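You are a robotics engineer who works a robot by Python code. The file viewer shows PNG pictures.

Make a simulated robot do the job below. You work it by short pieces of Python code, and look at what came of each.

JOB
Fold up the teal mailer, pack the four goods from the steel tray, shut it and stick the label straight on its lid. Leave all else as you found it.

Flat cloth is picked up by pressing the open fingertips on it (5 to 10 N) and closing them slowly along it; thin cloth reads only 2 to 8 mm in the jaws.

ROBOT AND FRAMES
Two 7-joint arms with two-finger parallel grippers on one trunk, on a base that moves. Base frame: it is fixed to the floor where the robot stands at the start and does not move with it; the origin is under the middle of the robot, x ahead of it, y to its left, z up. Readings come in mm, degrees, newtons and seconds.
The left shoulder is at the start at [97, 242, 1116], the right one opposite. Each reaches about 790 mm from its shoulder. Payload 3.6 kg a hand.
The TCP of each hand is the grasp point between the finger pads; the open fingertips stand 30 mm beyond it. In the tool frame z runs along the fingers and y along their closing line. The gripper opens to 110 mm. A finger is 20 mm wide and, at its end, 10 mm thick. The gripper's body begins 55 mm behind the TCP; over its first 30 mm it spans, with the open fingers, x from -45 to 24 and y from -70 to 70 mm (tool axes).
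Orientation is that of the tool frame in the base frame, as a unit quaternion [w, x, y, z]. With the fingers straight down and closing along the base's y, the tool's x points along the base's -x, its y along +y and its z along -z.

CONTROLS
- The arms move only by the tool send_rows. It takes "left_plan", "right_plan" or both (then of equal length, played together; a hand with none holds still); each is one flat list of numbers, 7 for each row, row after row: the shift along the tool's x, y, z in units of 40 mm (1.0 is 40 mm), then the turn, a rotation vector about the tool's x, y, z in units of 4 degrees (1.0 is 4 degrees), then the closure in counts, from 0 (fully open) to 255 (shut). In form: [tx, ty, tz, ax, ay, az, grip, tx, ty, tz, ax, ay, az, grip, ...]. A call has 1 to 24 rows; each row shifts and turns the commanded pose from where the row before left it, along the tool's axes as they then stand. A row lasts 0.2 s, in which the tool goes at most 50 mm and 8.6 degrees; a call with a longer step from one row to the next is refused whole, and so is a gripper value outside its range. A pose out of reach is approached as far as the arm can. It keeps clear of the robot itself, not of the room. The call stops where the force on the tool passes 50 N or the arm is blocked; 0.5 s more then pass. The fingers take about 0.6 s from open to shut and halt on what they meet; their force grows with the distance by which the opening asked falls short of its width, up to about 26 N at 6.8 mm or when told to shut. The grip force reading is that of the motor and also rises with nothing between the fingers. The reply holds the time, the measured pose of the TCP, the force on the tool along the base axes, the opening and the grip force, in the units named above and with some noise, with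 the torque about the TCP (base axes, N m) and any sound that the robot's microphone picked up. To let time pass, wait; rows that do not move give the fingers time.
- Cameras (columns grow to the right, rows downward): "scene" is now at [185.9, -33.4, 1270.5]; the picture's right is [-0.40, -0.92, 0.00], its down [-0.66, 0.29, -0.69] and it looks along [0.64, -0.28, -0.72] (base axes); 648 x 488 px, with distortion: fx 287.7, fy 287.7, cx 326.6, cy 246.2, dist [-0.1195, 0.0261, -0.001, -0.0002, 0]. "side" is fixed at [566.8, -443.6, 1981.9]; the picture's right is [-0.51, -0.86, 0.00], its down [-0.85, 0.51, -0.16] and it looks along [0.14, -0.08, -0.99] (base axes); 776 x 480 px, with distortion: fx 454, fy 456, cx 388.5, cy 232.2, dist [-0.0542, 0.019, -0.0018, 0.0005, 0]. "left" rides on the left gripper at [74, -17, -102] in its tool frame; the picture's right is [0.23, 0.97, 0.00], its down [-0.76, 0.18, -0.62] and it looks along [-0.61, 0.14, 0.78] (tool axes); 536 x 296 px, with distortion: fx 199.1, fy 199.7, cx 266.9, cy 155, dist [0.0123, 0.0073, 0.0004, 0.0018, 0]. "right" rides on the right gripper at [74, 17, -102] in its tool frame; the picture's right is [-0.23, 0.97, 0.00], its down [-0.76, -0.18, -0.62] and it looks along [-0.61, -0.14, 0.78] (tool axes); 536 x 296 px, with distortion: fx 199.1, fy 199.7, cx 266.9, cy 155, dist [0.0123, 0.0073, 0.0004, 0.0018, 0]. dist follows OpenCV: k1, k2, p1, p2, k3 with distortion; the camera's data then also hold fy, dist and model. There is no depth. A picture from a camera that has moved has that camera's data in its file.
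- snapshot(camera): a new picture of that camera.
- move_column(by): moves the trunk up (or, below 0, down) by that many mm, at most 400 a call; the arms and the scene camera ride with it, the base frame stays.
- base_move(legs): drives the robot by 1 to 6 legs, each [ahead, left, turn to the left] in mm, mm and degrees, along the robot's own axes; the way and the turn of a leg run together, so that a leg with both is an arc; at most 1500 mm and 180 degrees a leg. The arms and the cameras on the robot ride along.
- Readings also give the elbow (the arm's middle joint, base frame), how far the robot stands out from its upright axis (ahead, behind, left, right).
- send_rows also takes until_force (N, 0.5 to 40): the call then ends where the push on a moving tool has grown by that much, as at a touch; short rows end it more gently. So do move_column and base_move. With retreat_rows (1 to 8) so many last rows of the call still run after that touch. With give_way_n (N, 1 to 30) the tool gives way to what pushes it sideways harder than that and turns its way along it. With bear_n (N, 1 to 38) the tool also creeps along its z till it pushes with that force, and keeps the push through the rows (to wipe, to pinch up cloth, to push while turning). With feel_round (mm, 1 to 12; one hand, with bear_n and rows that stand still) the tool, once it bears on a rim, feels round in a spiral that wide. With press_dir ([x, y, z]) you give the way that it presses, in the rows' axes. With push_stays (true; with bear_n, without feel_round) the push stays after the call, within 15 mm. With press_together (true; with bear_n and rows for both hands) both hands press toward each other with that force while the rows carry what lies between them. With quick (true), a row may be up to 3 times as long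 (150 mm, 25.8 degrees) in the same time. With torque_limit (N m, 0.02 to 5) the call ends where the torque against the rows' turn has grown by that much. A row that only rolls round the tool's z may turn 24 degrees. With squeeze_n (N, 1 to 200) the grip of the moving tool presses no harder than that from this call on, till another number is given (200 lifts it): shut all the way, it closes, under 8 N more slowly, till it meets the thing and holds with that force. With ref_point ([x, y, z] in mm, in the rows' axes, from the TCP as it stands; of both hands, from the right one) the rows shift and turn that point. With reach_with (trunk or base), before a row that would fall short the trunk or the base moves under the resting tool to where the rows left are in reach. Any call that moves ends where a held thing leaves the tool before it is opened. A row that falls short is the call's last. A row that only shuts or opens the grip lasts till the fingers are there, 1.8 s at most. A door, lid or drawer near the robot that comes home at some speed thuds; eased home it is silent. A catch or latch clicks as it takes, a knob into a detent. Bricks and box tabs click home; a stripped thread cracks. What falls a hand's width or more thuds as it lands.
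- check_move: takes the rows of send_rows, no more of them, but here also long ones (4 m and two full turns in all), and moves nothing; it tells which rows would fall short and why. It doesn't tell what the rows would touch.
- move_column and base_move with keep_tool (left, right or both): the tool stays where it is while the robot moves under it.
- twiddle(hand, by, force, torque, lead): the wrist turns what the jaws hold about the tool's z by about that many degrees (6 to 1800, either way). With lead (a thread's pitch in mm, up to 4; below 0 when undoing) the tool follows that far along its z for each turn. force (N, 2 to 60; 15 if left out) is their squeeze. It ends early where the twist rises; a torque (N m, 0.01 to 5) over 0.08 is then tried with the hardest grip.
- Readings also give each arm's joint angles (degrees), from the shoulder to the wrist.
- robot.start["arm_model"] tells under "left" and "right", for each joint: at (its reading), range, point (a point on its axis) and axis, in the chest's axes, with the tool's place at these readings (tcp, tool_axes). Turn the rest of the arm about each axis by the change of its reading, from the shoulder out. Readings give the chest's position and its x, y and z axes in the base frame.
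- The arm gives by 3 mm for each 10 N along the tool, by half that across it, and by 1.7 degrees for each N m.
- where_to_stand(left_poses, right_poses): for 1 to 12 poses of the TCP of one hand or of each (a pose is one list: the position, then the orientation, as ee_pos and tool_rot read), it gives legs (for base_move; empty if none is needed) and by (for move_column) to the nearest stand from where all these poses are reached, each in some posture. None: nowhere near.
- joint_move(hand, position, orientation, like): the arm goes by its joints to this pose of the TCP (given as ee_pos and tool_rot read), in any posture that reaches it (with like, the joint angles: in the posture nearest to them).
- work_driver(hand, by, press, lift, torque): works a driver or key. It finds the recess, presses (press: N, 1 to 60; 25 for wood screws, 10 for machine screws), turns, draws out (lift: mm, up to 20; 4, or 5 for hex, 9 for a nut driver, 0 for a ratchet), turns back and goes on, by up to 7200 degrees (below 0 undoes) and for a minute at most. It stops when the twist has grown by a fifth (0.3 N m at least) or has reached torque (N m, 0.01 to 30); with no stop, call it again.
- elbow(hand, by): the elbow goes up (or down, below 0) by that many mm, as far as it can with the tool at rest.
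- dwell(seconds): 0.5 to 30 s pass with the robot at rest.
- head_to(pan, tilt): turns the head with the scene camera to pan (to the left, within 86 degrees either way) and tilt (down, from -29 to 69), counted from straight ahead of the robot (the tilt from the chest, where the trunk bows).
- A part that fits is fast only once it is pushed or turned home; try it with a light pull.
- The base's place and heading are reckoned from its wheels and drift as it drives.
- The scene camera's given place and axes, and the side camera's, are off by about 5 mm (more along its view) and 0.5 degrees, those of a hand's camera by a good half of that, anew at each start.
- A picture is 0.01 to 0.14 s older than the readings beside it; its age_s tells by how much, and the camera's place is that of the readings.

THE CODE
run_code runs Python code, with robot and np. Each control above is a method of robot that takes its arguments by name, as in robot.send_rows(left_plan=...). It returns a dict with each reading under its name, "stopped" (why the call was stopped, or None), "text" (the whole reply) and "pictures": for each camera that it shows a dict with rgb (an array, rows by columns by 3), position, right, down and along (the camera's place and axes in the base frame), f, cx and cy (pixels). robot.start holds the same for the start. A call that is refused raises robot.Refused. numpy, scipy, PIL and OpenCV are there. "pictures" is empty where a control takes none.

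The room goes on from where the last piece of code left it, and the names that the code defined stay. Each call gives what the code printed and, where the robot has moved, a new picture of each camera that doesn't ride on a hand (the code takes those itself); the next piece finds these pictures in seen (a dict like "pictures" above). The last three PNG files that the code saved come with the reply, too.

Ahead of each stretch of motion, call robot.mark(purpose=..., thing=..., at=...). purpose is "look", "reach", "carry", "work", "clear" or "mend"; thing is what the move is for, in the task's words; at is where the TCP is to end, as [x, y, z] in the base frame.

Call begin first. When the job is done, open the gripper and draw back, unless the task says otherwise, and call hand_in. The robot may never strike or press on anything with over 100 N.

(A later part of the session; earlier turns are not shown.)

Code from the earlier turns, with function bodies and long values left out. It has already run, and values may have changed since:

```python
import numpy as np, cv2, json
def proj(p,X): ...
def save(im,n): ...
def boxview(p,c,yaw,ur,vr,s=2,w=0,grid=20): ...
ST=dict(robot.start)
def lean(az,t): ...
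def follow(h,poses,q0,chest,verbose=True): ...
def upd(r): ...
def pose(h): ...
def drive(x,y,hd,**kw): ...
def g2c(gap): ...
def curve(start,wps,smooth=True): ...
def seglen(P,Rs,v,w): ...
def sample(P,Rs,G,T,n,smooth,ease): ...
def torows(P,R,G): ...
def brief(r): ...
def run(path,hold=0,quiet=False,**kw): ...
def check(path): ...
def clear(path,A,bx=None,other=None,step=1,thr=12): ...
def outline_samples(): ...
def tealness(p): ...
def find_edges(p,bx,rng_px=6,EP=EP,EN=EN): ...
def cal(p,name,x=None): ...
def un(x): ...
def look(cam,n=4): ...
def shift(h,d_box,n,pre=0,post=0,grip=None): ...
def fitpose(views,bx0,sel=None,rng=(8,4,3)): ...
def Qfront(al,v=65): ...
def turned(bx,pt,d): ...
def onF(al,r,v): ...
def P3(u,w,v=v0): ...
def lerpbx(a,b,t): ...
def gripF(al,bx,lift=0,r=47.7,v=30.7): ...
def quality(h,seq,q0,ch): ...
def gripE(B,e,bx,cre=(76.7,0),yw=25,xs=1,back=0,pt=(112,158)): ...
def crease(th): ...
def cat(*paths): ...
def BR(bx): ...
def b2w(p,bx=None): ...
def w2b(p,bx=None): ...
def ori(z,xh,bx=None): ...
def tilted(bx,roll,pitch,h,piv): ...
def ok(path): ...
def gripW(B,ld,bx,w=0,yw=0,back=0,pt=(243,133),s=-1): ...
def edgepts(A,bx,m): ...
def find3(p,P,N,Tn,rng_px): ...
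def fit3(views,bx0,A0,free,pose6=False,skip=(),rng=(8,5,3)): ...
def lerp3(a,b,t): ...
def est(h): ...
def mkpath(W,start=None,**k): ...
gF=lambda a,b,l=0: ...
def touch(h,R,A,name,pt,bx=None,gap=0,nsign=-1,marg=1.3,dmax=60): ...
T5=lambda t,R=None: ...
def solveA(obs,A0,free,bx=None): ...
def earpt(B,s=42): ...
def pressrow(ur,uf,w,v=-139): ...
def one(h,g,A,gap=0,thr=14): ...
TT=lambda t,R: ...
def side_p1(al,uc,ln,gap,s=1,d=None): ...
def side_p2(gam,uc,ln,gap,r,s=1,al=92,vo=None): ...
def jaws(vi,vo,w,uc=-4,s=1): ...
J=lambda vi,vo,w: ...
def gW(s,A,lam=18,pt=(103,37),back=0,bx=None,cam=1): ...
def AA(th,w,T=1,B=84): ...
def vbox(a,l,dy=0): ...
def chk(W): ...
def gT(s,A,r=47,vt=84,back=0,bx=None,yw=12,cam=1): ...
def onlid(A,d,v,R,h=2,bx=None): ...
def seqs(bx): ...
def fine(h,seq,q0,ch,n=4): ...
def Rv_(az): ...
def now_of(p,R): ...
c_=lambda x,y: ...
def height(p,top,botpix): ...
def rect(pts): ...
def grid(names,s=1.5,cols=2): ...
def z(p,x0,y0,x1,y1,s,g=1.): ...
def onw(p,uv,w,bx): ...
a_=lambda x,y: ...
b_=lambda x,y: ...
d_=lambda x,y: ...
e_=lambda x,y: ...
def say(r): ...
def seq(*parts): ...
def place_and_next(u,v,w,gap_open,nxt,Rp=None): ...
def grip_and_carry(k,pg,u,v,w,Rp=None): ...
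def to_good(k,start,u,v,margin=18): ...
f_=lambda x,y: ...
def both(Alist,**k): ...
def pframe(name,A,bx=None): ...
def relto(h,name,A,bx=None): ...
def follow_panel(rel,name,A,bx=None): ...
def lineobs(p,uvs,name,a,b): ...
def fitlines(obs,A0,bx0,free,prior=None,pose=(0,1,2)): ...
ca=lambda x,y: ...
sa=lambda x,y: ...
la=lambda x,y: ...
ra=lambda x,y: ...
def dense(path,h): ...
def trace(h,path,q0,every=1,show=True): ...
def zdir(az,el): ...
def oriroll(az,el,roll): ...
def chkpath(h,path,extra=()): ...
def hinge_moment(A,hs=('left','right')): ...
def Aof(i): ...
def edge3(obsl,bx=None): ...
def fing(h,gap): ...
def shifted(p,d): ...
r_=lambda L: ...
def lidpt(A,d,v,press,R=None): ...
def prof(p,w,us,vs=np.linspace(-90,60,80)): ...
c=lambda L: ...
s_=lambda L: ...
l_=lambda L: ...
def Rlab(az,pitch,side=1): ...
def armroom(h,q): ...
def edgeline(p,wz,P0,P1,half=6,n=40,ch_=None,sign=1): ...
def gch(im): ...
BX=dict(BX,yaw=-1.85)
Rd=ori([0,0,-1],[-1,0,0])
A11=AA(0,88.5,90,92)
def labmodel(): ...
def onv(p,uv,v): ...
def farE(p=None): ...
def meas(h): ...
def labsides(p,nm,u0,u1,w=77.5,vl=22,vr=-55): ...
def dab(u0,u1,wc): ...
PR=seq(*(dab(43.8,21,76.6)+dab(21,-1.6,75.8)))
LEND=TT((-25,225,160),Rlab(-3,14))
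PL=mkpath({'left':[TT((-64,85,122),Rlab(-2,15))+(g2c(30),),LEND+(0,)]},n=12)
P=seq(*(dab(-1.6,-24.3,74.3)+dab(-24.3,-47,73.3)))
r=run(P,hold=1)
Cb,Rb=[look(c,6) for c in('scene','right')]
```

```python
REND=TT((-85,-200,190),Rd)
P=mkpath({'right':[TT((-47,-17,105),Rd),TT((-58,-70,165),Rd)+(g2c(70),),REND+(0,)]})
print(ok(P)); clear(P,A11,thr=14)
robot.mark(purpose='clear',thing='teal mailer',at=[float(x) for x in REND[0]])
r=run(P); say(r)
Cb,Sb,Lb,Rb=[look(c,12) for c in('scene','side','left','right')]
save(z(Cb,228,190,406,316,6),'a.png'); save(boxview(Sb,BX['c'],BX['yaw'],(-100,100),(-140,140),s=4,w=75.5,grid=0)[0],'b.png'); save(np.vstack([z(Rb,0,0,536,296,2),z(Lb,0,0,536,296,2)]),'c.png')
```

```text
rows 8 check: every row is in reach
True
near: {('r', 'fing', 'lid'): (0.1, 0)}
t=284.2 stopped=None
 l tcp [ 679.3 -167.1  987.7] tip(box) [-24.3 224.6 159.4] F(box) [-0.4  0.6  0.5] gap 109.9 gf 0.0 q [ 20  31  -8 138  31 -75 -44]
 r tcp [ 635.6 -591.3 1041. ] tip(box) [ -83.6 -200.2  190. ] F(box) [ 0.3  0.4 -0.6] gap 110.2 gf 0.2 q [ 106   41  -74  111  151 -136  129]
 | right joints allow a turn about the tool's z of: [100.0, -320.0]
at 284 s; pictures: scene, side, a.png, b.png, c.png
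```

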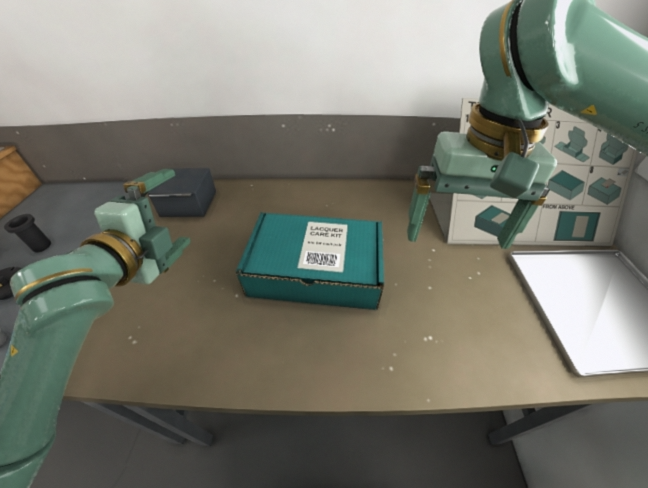

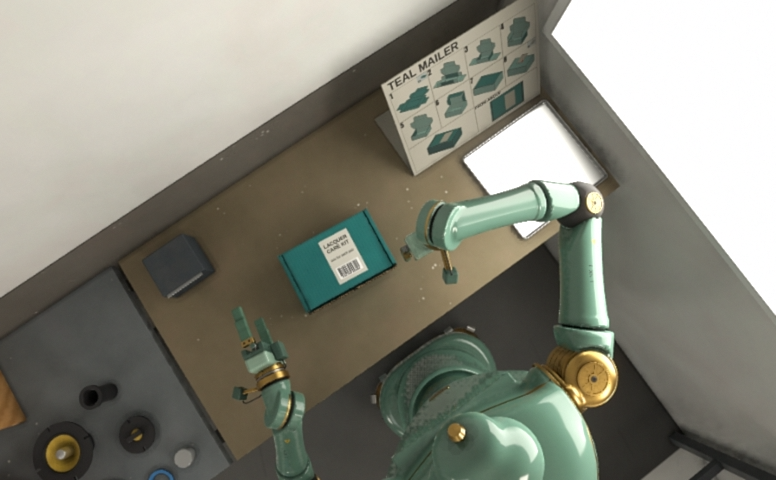

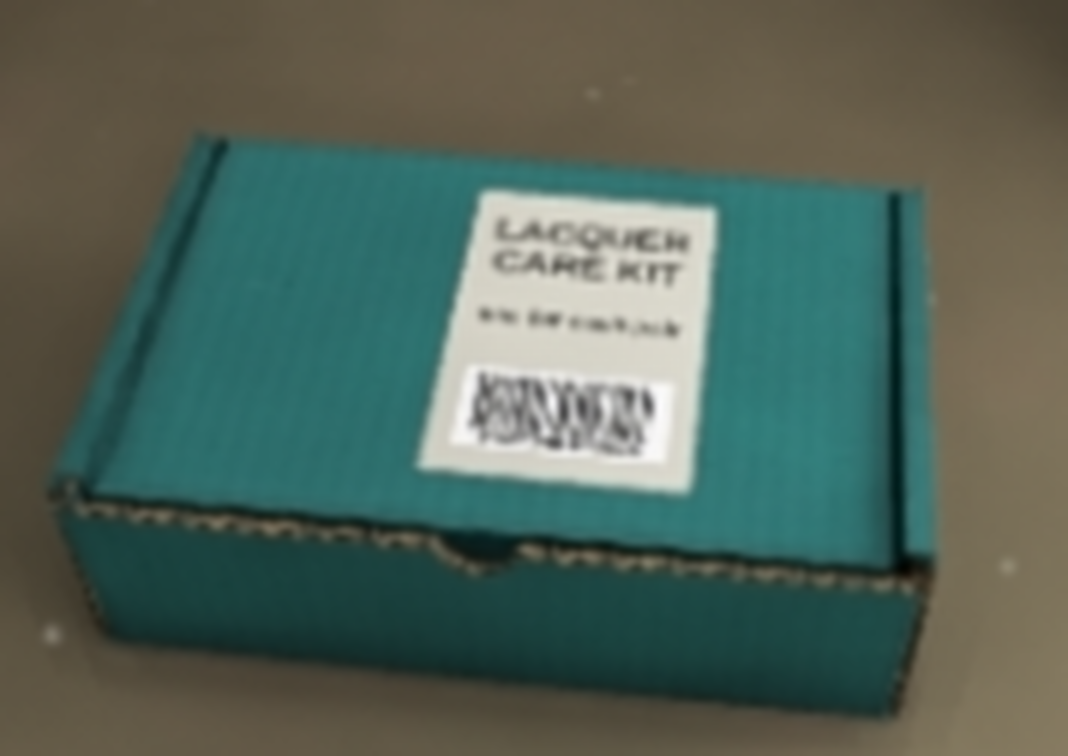

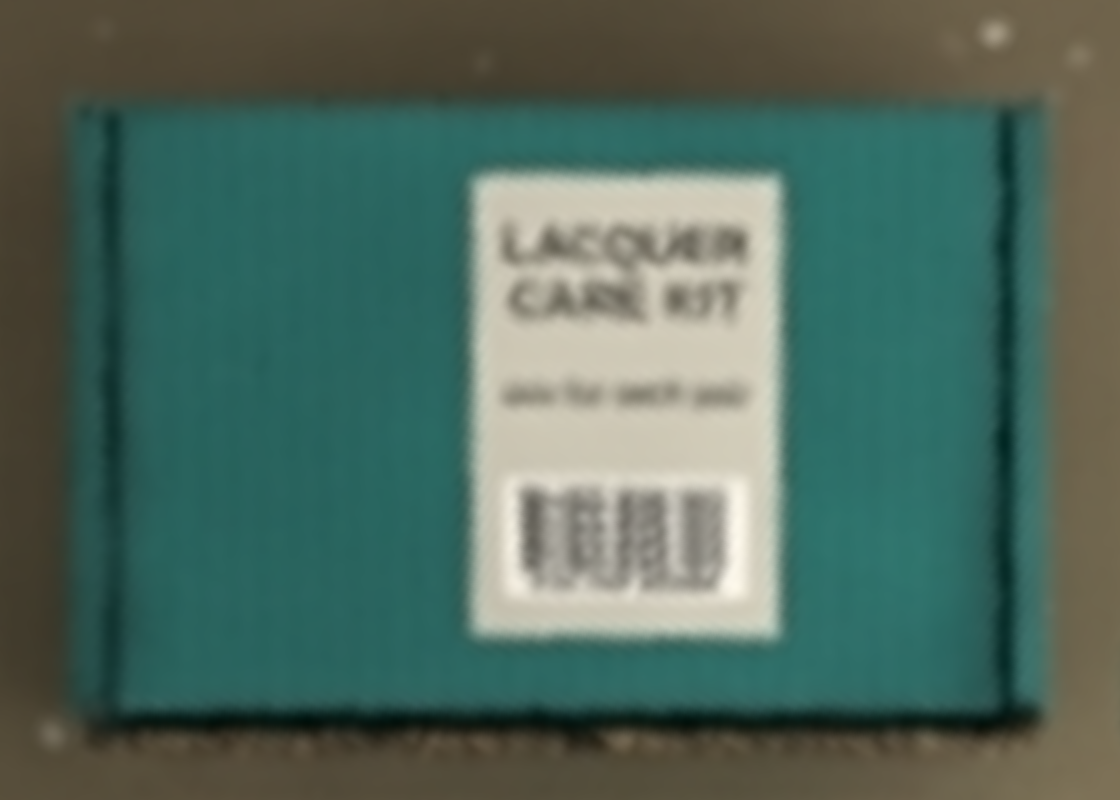

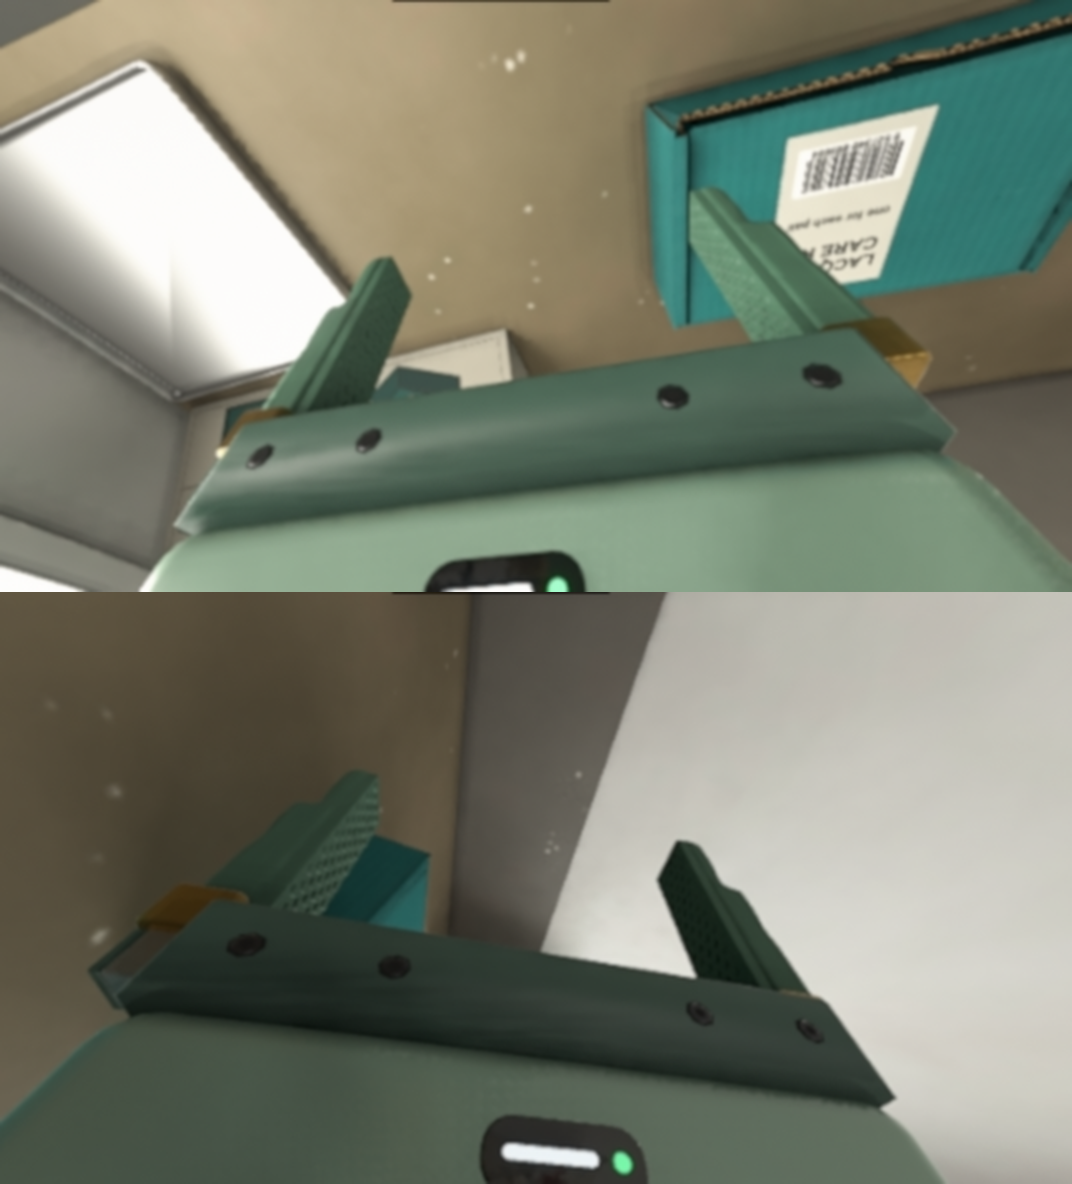

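```python
r=upd(robot.dwell(seconds=3)); say(r)
Cf,Sf=[look(c,12) for c in('scene','side')]
for v,s in((22,-1),(-55,1)):
    m,az,e,n=edgeline(Sf,896.5,b2w([-57,v,75.5]),b2w([55,v,75.5]),half=5,sign=s); print('label side',w2b(m),round(az,2))
for s in(1,-1):
    m,az,e,n=edgeline(Sf,896.5,b2w([-65,s*109,75.5]),b2w([65,s*109,75.5]),half=4,ch_=gch,sign=-s); print('lid side',w2b(m),round(az,2))
a=Cf['rgb'][205:312,232:392].astype(float); b=Cb['rgb'][205:312,232:392].astype(float); d=np.abs(a*b.mean()/a.mean()-b).mean(2); print('change on the box',d.mean().round(2),np.percentile(d,99.9).round(1))
S00=robot.start['pictures']['side']['rgb']
save(cv2.resize(np.vstack([S00,Sf['rgb']]),None,fx=1.5,fy=1.5,interpolation=cv2.INTER_CUBIC),'a.png')
save(z(Cf,228,190,406,316,6),'b.png')
```

```text
label side [-1.  22.  75.5] -2.05
label side [ -1.  -55.   75.5] -2.2
lid side [ -0.  109.3  75.5] -1.35
lid side [   0.  -109.1   75.5] -2.28
change on the box 1.16 35.6
at 287 s; pictures: scene, side, a.png, b.png
```

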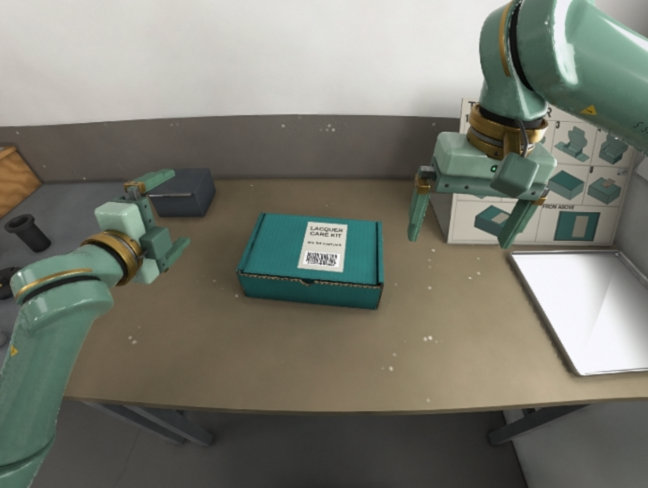

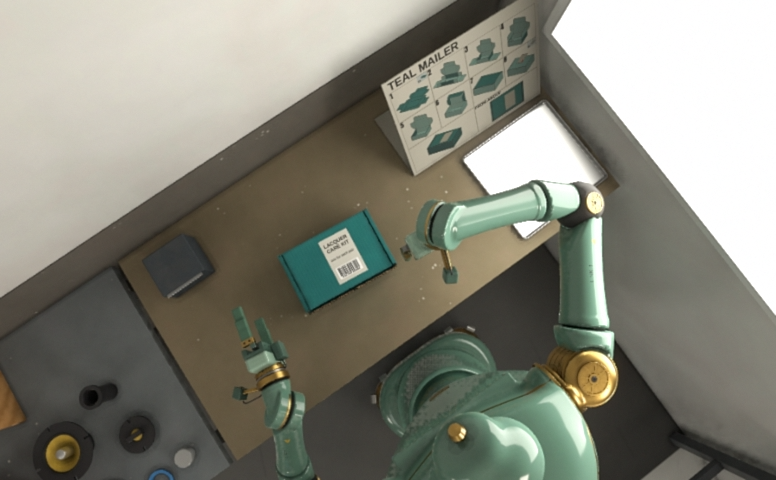

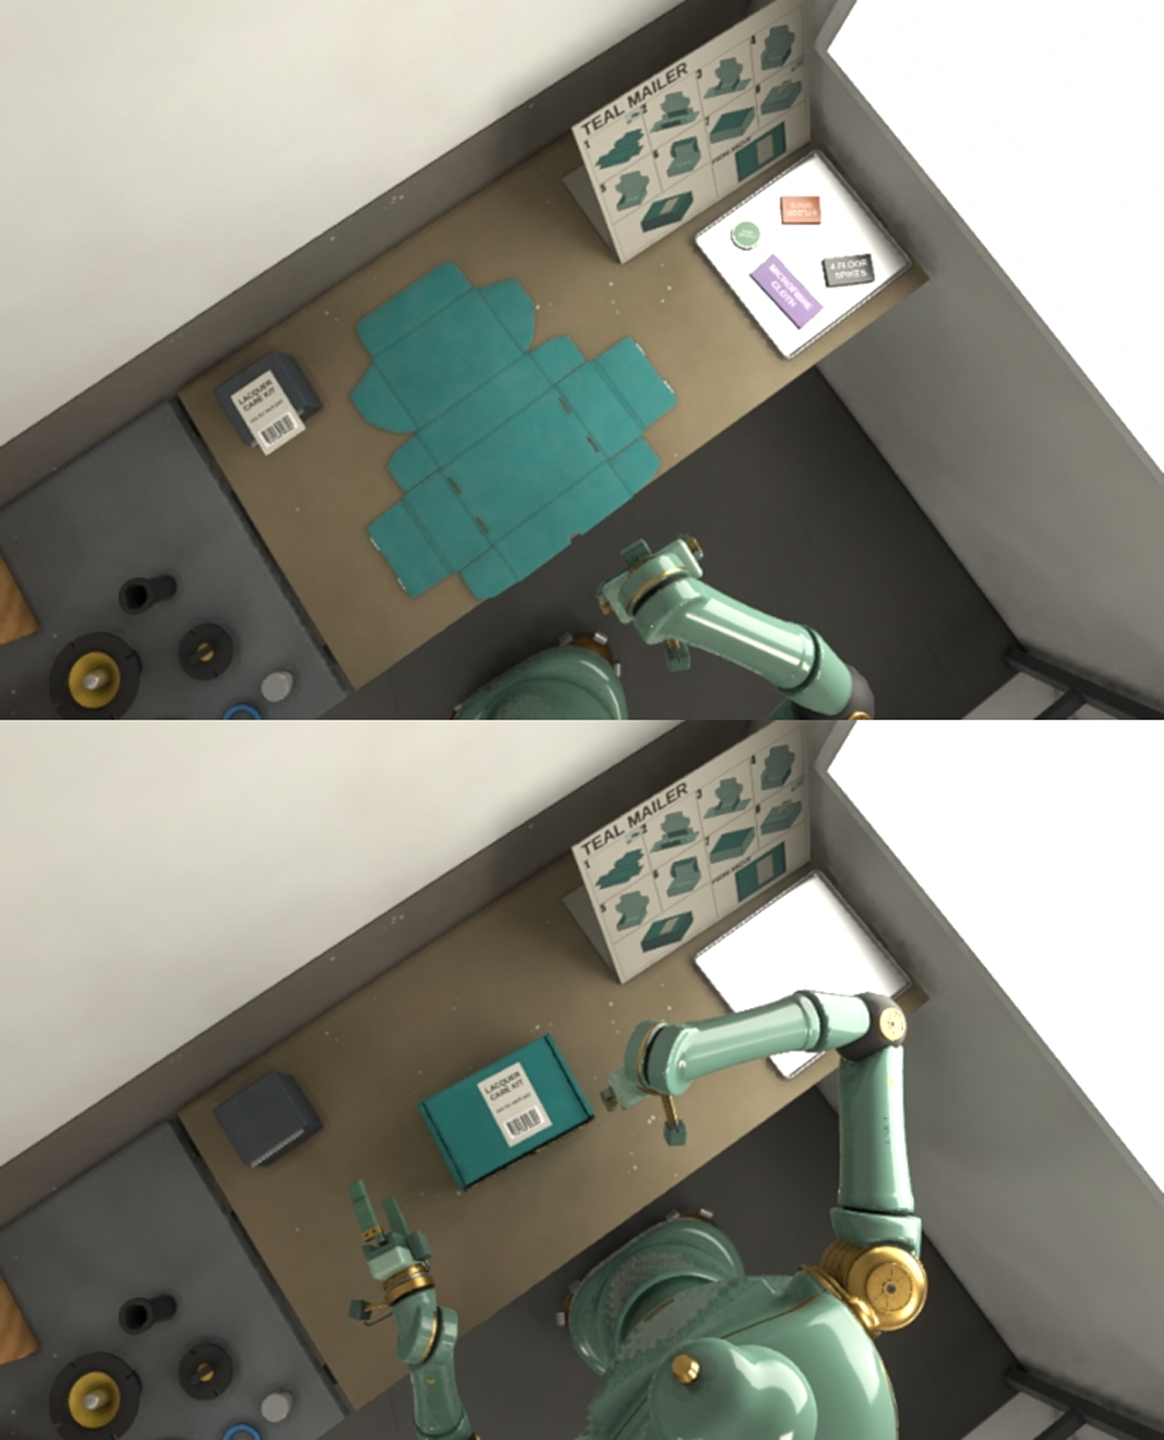

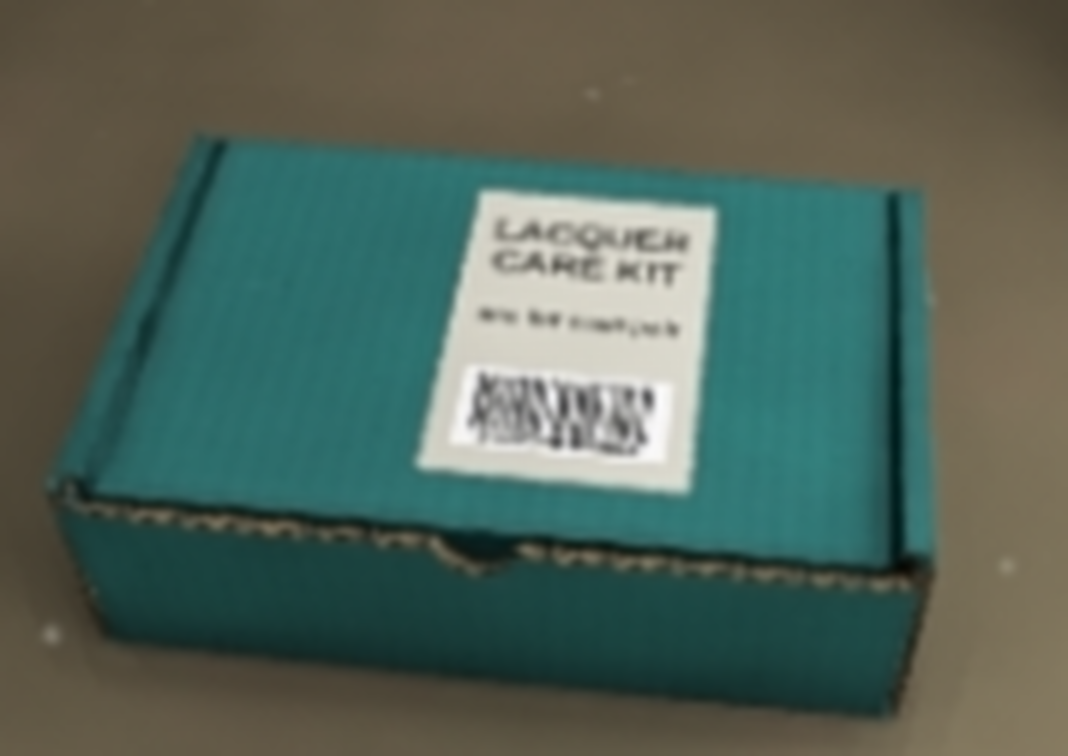

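```python
def prof2(p,w,us,vs=np.r_[np.linspace(-100,-20,60),np.linspace(20,100,60)]):
    im=p['rgb'].astype(np.float32); out=[]
    for u in us:
        uv=proj(p,np.array([b2w([u,v,w]) for v in vs])).astype(np.float32); out.append(cv2.remap(im,uv[:,0][None],uv[:,1][None],cv2.INTER_CUBIC)[0].mean(0))
    return np.array(out)
us=np.arange(-96,-70,.25)
for nm,p in(('before',Cb),('after',Cf)):
    q=prof2(p,74,us); print(nm,'scene: wall top u',us[(q[:,0]-q[:,2]).argmax()],'gap u',us[q[:,1].argmin()])
for nm,p in(('before',Sb),('after',Sf)):
    q=prof2(p,74,us); print(nm,'side: gap u',us[q[:,1].argmin()], np.round(q[::6,0]))
Rf=look('right',12); save(np.vstack([z(Rb,310,0,536,90,6),z(Rf,310,0,536,90,6)]),'a.png')
```

```text
before scene: wall top u -84.75 gap u -81.5
after scene: wall top u -84.75 gap u -81.5
before side: gap u -80.5 [89. 89. 88. 87. 86. 83. 82. 79. 65. 39. 15.  9. 23. 40. 48. 48. 47. 46.]
after side: gap u -80.5 [89. 89. 89. 87. 85. 83. 82. 79. 65. 39. 15. 10. 23. 40. 48. 48. 47. 46.]
at 287 s; pictures: a.png
```

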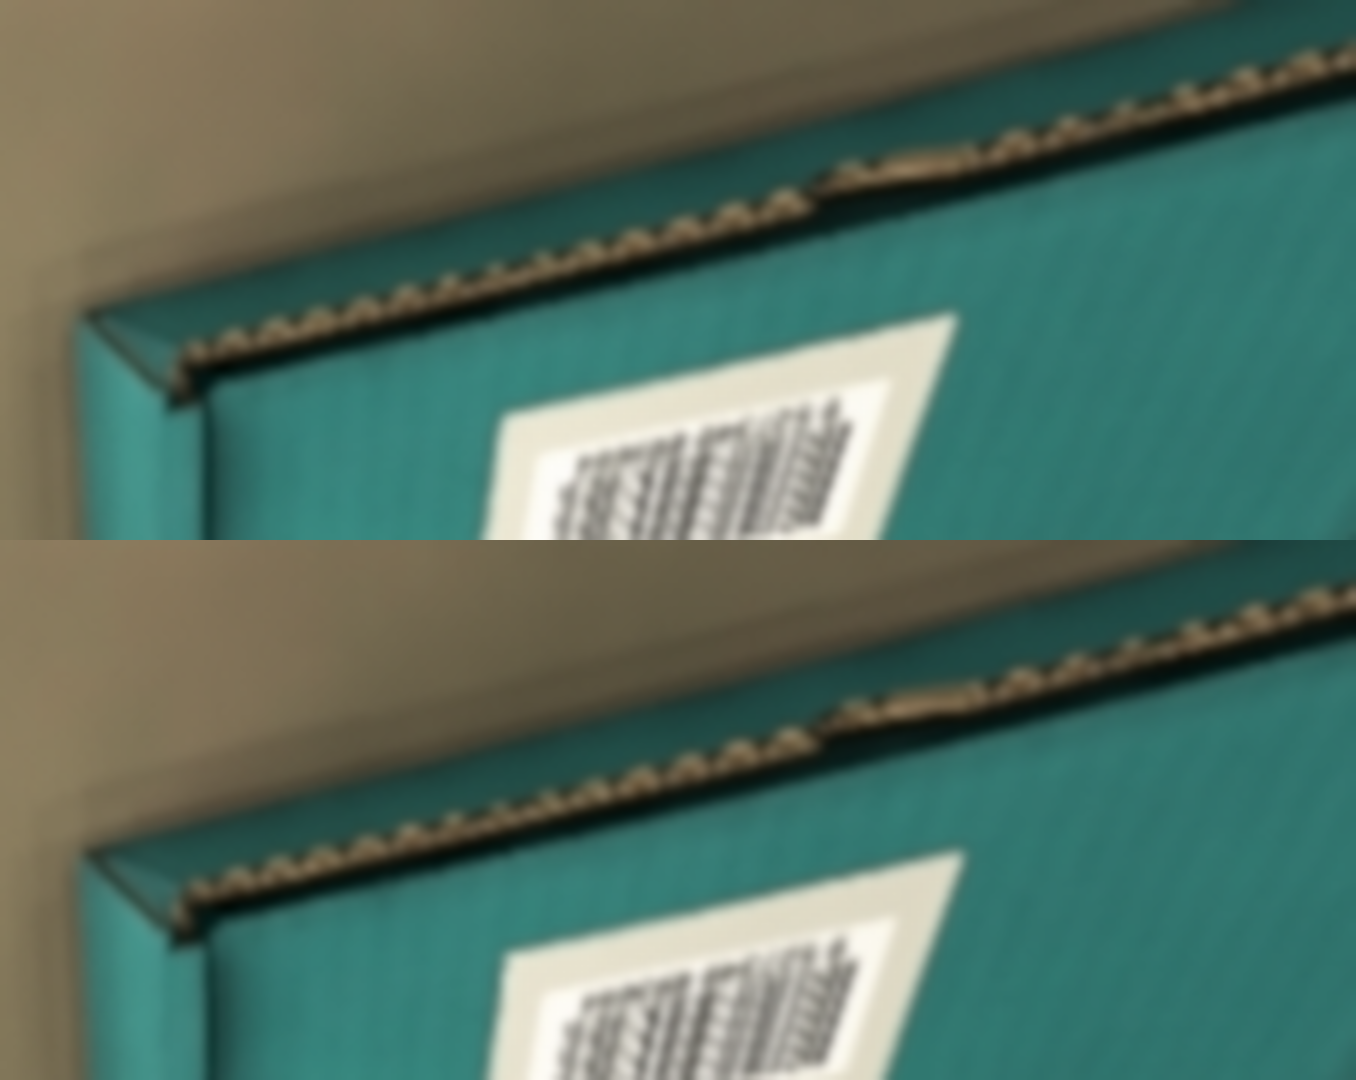

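Request:
hand_in()

```text
Handed in.
```

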